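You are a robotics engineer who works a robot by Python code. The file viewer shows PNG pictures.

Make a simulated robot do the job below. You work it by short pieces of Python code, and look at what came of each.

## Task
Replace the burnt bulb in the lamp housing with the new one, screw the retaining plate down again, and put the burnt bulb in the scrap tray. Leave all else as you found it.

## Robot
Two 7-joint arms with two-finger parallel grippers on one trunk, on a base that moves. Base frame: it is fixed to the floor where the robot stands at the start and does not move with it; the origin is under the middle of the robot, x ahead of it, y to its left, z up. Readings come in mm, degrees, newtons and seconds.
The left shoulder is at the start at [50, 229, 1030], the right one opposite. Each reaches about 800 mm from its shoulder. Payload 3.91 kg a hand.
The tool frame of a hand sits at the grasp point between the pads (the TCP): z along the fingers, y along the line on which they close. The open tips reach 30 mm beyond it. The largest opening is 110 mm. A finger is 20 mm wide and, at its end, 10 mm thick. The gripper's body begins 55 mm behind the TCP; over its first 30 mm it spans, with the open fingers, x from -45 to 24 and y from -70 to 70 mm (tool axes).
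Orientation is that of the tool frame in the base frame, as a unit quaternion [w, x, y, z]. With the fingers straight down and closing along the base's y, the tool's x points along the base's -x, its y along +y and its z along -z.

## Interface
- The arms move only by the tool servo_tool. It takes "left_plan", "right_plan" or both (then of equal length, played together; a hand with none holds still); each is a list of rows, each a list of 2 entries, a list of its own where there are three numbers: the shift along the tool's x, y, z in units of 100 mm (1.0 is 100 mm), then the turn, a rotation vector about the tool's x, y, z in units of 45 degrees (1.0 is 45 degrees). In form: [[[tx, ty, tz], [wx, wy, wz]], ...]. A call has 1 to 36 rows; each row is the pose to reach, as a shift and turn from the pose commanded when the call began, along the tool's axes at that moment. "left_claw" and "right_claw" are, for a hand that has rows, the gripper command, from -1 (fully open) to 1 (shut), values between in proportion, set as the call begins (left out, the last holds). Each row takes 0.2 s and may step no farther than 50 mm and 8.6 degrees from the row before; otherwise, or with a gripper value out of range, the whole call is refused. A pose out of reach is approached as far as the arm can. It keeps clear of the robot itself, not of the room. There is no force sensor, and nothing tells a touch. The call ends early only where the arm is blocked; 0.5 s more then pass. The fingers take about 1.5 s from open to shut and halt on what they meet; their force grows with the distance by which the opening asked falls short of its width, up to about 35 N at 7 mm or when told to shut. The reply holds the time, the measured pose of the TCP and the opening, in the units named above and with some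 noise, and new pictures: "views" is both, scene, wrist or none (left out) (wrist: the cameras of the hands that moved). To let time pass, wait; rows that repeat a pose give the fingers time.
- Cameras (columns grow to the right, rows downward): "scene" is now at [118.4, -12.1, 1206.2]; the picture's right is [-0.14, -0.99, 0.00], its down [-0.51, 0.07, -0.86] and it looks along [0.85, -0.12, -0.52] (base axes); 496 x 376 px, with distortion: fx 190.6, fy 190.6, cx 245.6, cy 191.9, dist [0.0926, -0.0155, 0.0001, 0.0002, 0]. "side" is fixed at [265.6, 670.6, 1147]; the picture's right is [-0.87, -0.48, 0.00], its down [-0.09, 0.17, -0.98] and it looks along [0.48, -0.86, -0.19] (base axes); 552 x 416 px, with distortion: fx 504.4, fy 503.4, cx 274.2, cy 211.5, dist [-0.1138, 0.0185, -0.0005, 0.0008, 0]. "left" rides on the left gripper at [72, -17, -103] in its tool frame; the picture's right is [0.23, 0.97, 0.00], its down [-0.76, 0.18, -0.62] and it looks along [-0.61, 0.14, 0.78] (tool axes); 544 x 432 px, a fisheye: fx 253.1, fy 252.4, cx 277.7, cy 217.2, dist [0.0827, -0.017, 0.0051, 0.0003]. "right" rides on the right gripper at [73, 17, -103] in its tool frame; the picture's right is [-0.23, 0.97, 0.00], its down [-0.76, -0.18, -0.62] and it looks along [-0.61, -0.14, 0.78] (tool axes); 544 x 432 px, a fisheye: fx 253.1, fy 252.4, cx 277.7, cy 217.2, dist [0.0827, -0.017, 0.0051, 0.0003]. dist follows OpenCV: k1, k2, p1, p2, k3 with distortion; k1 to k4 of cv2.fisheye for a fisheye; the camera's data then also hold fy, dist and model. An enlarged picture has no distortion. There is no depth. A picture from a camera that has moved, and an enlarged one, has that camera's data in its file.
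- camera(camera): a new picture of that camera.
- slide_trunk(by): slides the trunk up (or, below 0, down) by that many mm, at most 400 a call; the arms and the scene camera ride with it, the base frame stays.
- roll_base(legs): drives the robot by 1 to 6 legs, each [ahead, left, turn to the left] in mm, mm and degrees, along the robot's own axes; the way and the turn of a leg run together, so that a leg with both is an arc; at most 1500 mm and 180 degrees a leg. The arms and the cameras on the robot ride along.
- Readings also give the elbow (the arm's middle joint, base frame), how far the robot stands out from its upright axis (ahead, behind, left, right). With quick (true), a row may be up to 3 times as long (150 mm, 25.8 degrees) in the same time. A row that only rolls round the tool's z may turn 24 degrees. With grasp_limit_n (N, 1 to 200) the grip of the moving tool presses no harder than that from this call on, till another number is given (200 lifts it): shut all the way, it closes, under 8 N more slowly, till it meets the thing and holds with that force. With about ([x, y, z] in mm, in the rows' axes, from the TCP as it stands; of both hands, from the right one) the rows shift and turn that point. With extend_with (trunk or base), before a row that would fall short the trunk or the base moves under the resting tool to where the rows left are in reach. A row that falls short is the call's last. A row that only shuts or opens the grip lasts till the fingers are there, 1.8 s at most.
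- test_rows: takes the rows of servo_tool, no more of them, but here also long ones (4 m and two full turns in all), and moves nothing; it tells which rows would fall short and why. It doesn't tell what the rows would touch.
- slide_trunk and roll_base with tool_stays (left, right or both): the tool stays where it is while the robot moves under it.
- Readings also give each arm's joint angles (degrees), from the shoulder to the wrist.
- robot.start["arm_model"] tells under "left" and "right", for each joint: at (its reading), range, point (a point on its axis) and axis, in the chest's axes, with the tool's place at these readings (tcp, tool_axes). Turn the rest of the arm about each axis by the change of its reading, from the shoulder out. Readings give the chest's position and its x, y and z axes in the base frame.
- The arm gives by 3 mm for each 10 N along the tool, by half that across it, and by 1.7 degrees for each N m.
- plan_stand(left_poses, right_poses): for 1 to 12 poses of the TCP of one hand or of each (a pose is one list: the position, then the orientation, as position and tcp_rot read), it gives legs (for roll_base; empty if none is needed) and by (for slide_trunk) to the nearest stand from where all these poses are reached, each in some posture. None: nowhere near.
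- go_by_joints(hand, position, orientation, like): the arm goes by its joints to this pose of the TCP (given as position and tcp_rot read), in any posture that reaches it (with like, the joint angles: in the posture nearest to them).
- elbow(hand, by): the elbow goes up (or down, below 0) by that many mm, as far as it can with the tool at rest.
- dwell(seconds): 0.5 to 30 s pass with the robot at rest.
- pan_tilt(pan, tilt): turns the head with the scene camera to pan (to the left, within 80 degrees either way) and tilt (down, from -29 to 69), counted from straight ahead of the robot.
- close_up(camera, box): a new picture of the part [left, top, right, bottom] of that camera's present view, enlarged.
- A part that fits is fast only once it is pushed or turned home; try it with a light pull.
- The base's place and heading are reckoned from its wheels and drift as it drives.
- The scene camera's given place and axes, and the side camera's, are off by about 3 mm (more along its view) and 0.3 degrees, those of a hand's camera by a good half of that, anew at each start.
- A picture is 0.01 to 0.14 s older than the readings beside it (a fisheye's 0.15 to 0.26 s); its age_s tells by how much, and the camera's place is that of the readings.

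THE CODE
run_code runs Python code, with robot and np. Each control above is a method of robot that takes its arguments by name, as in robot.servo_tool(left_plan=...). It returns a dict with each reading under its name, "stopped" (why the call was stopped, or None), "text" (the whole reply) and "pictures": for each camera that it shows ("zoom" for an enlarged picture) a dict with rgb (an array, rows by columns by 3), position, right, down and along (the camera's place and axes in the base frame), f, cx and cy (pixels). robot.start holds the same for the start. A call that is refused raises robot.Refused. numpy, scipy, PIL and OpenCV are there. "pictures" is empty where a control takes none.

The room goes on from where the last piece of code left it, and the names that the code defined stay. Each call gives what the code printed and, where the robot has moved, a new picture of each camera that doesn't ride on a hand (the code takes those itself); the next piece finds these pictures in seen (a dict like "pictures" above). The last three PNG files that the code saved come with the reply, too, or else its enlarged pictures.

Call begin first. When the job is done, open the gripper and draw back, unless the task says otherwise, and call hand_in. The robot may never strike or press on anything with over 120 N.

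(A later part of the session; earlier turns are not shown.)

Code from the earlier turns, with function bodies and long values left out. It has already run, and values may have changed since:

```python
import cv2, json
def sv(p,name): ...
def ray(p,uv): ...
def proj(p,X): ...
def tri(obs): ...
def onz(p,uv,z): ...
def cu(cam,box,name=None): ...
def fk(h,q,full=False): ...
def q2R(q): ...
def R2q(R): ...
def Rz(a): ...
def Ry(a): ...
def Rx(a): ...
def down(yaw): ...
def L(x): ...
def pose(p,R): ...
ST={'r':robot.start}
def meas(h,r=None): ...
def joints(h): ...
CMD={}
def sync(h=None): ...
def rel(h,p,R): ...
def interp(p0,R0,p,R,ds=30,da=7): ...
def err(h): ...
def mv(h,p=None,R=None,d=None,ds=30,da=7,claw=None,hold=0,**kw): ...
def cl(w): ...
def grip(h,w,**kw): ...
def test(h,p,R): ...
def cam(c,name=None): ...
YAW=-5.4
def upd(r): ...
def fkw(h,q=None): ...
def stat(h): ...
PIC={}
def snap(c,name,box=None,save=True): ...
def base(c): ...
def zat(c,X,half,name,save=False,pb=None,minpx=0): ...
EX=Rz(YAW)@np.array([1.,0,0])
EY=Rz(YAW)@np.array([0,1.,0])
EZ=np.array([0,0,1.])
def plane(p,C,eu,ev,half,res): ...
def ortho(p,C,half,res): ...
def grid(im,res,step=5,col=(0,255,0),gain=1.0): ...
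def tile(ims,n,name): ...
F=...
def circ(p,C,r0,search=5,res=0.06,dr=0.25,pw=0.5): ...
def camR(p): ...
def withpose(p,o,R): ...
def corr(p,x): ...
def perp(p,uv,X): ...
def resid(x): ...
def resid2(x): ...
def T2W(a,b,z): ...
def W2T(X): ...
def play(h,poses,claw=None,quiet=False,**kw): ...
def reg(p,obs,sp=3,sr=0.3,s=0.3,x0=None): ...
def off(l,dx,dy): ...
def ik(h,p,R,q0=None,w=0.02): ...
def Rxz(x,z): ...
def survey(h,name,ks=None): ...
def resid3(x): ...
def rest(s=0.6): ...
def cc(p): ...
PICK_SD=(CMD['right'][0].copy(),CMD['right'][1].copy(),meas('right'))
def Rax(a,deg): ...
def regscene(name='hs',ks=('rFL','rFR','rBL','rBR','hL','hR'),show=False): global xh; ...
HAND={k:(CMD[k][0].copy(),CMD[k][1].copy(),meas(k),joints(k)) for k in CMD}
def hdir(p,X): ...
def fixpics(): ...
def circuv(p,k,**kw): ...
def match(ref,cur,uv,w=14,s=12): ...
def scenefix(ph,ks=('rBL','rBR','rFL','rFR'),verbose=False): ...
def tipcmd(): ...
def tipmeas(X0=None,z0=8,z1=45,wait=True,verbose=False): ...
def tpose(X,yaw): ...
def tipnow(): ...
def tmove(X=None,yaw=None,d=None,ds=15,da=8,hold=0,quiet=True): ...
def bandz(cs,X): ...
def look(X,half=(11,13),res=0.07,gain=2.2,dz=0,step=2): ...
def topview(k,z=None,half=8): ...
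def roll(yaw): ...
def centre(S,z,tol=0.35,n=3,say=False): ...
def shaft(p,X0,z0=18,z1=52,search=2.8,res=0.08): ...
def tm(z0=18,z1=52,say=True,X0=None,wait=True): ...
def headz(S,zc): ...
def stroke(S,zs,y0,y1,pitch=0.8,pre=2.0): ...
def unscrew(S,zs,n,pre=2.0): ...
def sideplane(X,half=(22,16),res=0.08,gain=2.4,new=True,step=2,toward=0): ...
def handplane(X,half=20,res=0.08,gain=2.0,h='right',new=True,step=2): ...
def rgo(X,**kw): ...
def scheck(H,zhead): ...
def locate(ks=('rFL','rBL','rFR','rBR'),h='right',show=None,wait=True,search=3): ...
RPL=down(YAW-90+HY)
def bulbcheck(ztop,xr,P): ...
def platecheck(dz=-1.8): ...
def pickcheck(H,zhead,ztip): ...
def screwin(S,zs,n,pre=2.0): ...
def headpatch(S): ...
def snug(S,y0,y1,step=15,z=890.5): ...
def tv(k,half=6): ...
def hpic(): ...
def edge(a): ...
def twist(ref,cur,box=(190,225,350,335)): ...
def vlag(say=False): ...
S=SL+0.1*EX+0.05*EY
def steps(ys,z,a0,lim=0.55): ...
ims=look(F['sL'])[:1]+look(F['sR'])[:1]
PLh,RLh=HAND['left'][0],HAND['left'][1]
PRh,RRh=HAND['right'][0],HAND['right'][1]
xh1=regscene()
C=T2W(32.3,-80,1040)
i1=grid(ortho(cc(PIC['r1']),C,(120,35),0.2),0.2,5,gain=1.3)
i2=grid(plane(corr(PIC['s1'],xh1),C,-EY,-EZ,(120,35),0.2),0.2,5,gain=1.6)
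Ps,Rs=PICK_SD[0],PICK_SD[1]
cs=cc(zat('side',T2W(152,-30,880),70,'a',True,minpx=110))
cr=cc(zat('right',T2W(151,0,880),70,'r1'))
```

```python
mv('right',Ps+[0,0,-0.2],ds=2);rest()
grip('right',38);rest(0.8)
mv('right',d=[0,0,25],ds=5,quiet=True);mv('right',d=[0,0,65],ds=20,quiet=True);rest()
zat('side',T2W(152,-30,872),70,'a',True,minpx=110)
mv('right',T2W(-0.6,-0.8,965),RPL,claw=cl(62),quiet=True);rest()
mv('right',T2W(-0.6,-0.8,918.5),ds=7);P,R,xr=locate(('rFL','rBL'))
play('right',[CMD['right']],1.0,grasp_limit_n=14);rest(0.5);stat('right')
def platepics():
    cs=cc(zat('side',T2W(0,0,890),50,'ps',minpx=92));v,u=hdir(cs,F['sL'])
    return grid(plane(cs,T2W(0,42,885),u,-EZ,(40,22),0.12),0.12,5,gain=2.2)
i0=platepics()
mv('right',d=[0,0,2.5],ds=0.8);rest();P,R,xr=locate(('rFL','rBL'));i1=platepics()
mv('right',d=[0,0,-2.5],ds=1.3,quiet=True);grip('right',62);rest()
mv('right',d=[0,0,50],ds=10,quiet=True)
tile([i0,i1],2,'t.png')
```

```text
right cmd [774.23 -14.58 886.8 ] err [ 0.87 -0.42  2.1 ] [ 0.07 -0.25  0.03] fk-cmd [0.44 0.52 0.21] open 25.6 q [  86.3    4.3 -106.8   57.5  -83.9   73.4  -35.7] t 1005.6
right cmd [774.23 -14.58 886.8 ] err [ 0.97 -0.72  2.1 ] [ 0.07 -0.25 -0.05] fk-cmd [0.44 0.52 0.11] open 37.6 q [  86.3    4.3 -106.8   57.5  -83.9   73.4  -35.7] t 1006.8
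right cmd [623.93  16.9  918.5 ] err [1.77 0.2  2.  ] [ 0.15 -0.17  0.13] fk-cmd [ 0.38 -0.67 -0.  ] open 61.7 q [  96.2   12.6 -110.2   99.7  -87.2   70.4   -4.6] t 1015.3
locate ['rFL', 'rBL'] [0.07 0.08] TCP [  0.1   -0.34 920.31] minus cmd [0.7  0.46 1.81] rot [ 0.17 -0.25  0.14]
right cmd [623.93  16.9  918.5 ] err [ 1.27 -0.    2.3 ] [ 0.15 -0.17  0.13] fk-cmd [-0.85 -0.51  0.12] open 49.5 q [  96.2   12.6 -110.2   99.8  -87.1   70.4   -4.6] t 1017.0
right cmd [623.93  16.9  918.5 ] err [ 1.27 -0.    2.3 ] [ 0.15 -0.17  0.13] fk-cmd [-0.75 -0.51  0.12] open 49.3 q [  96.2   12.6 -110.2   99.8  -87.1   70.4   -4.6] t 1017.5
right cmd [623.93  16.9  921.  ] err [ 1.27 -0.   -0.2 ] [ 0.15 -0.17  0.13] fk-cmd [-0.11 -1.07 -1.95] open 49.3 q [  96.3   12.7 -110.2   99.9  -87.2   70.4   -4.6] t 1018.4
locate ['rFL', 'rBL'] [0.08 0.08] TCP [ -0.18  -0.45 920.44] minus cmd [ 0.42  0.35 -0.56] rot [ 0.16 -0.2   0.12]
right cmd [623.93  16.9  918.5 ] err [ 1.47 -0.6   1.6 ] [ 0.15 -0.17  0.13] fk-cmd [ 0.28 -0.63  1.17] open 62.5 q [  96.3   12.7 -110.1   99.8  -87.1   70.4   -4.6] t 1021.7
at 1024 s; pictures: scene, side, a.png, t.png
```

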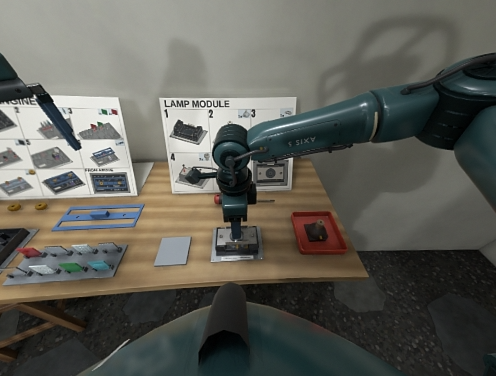

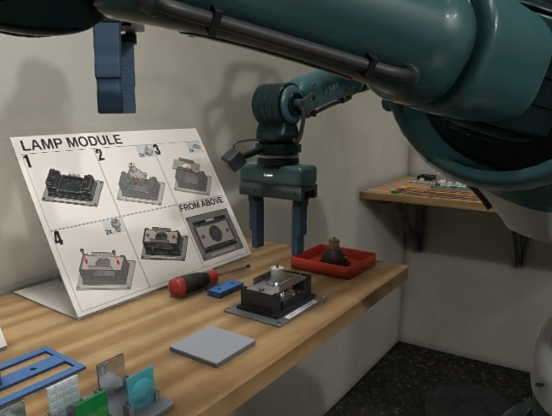

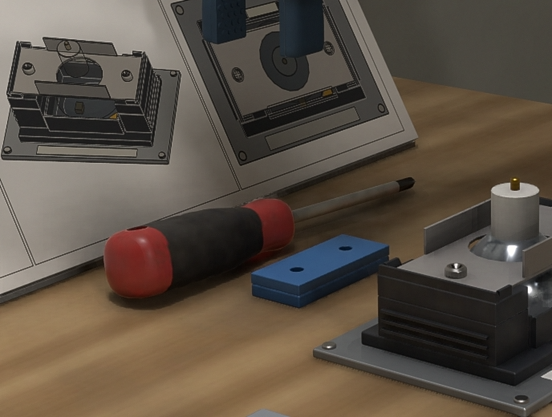

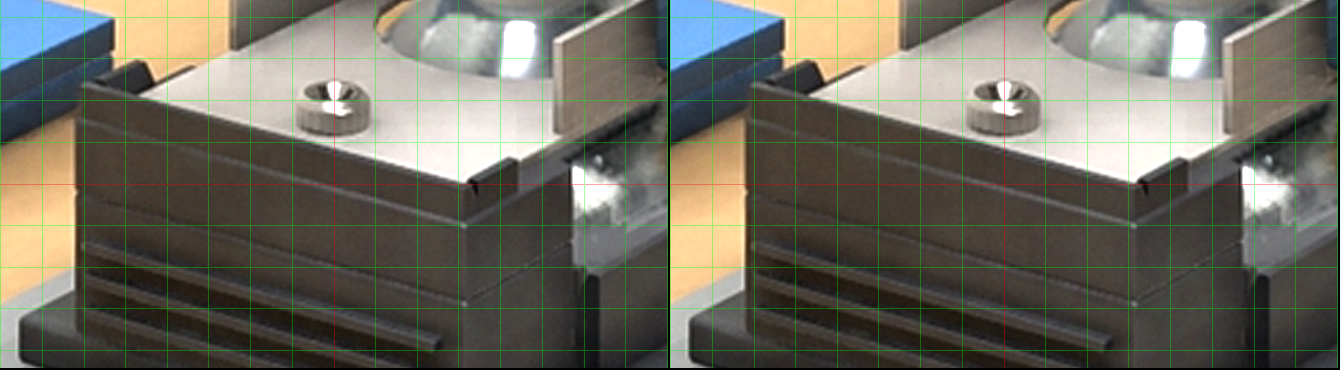

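```python
mv('right',T2W(-20,-100,1080),claw=-1,quiet=True)
mv('right',T2W(-60,-230,1220),down(YAW-30))
mv('left',T2W(-40,260,1230),down(YAW),claw=-1)
upd(robot.pan_tilt(pan=0,tilt=45));rest(2)
a=robot.start['pictures']['side']['rgb'];b=cam('side')['rgb']
tile([cv2.resize(x[120:416,0:430],None,fx=1.6,fy=1.6,interpolation=cv2.INTER_CUBIC) for x in (a,b)],2,'t.png')
snap('side','a',[160,225,380,370]);snap('scene','b',[190,185,370,285])
```

```text
right cmd [ 543.22 -205.69 1220.  ] err [-1.22 -0.51  0.6 ] [ 0.26 -0.32 -0.24] fk-cmd [-0.71  0.45  0.82] open 109.7 q [125.4  55.6 -86.5 114.7 -56.8 109.8 -83.9] t 1027.7
left cmd [ 609.25  280.25 1230.  ] err [-2.15 -0.45 -2.3 ] [ 0.22 -0.13 -0.22] fk-cmd [-1.3   1.38 -0.91] open 109.4 q [ 121.1   58.4  -82.6  109.2  -61.5  115.3 -121.9] t 1029.5
at 1032 s; pictures: scene, side, t.png, a.png, b.png
```

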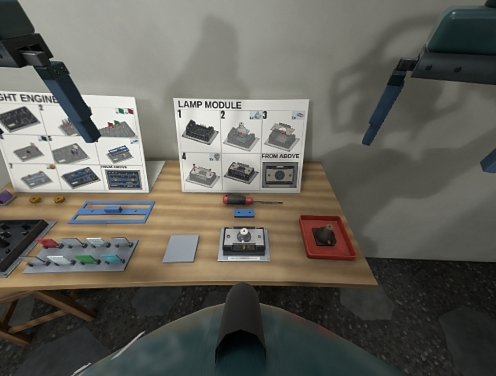

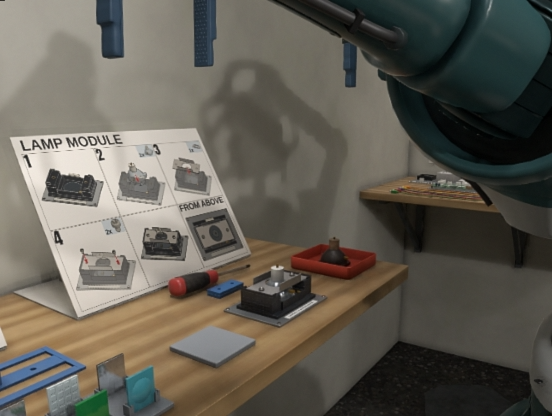

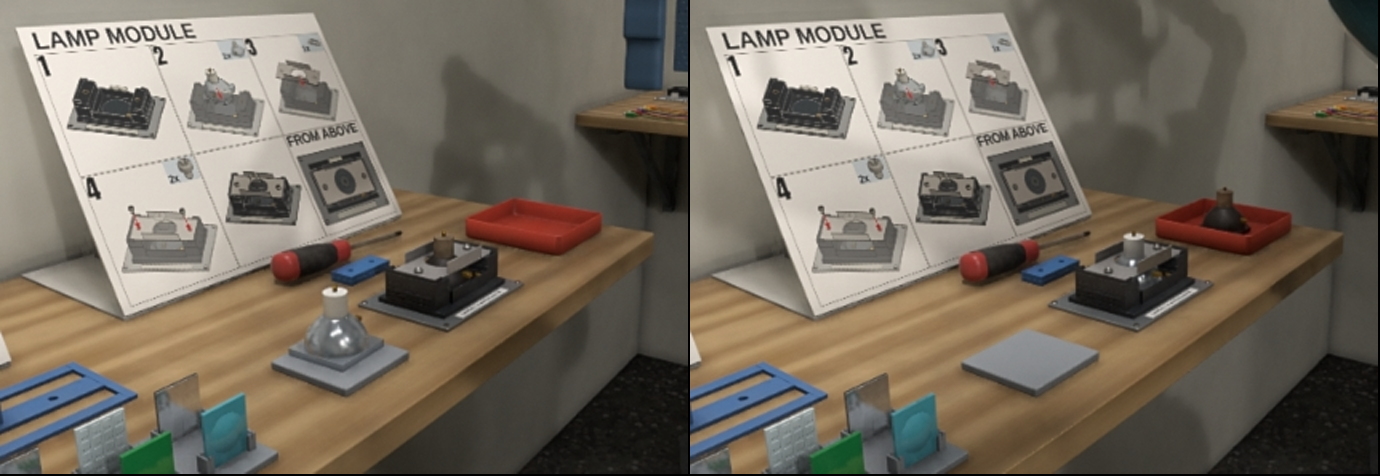

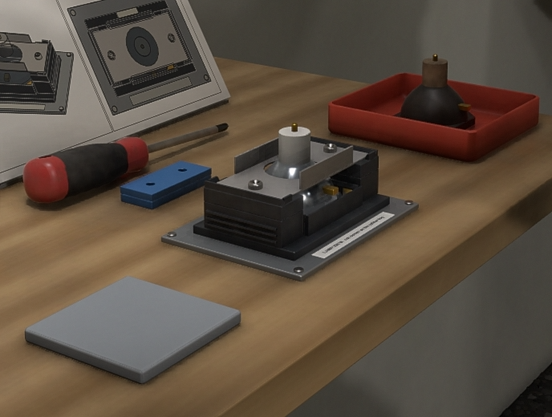

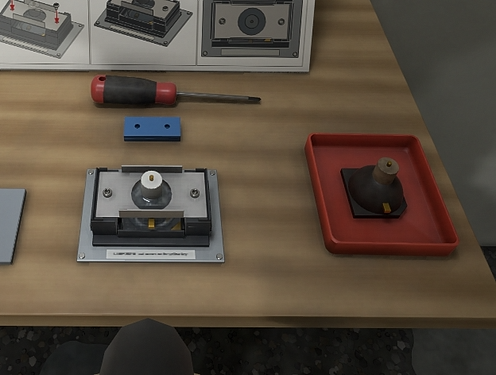

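Request:
hand_in()

```text
Handed in.
```

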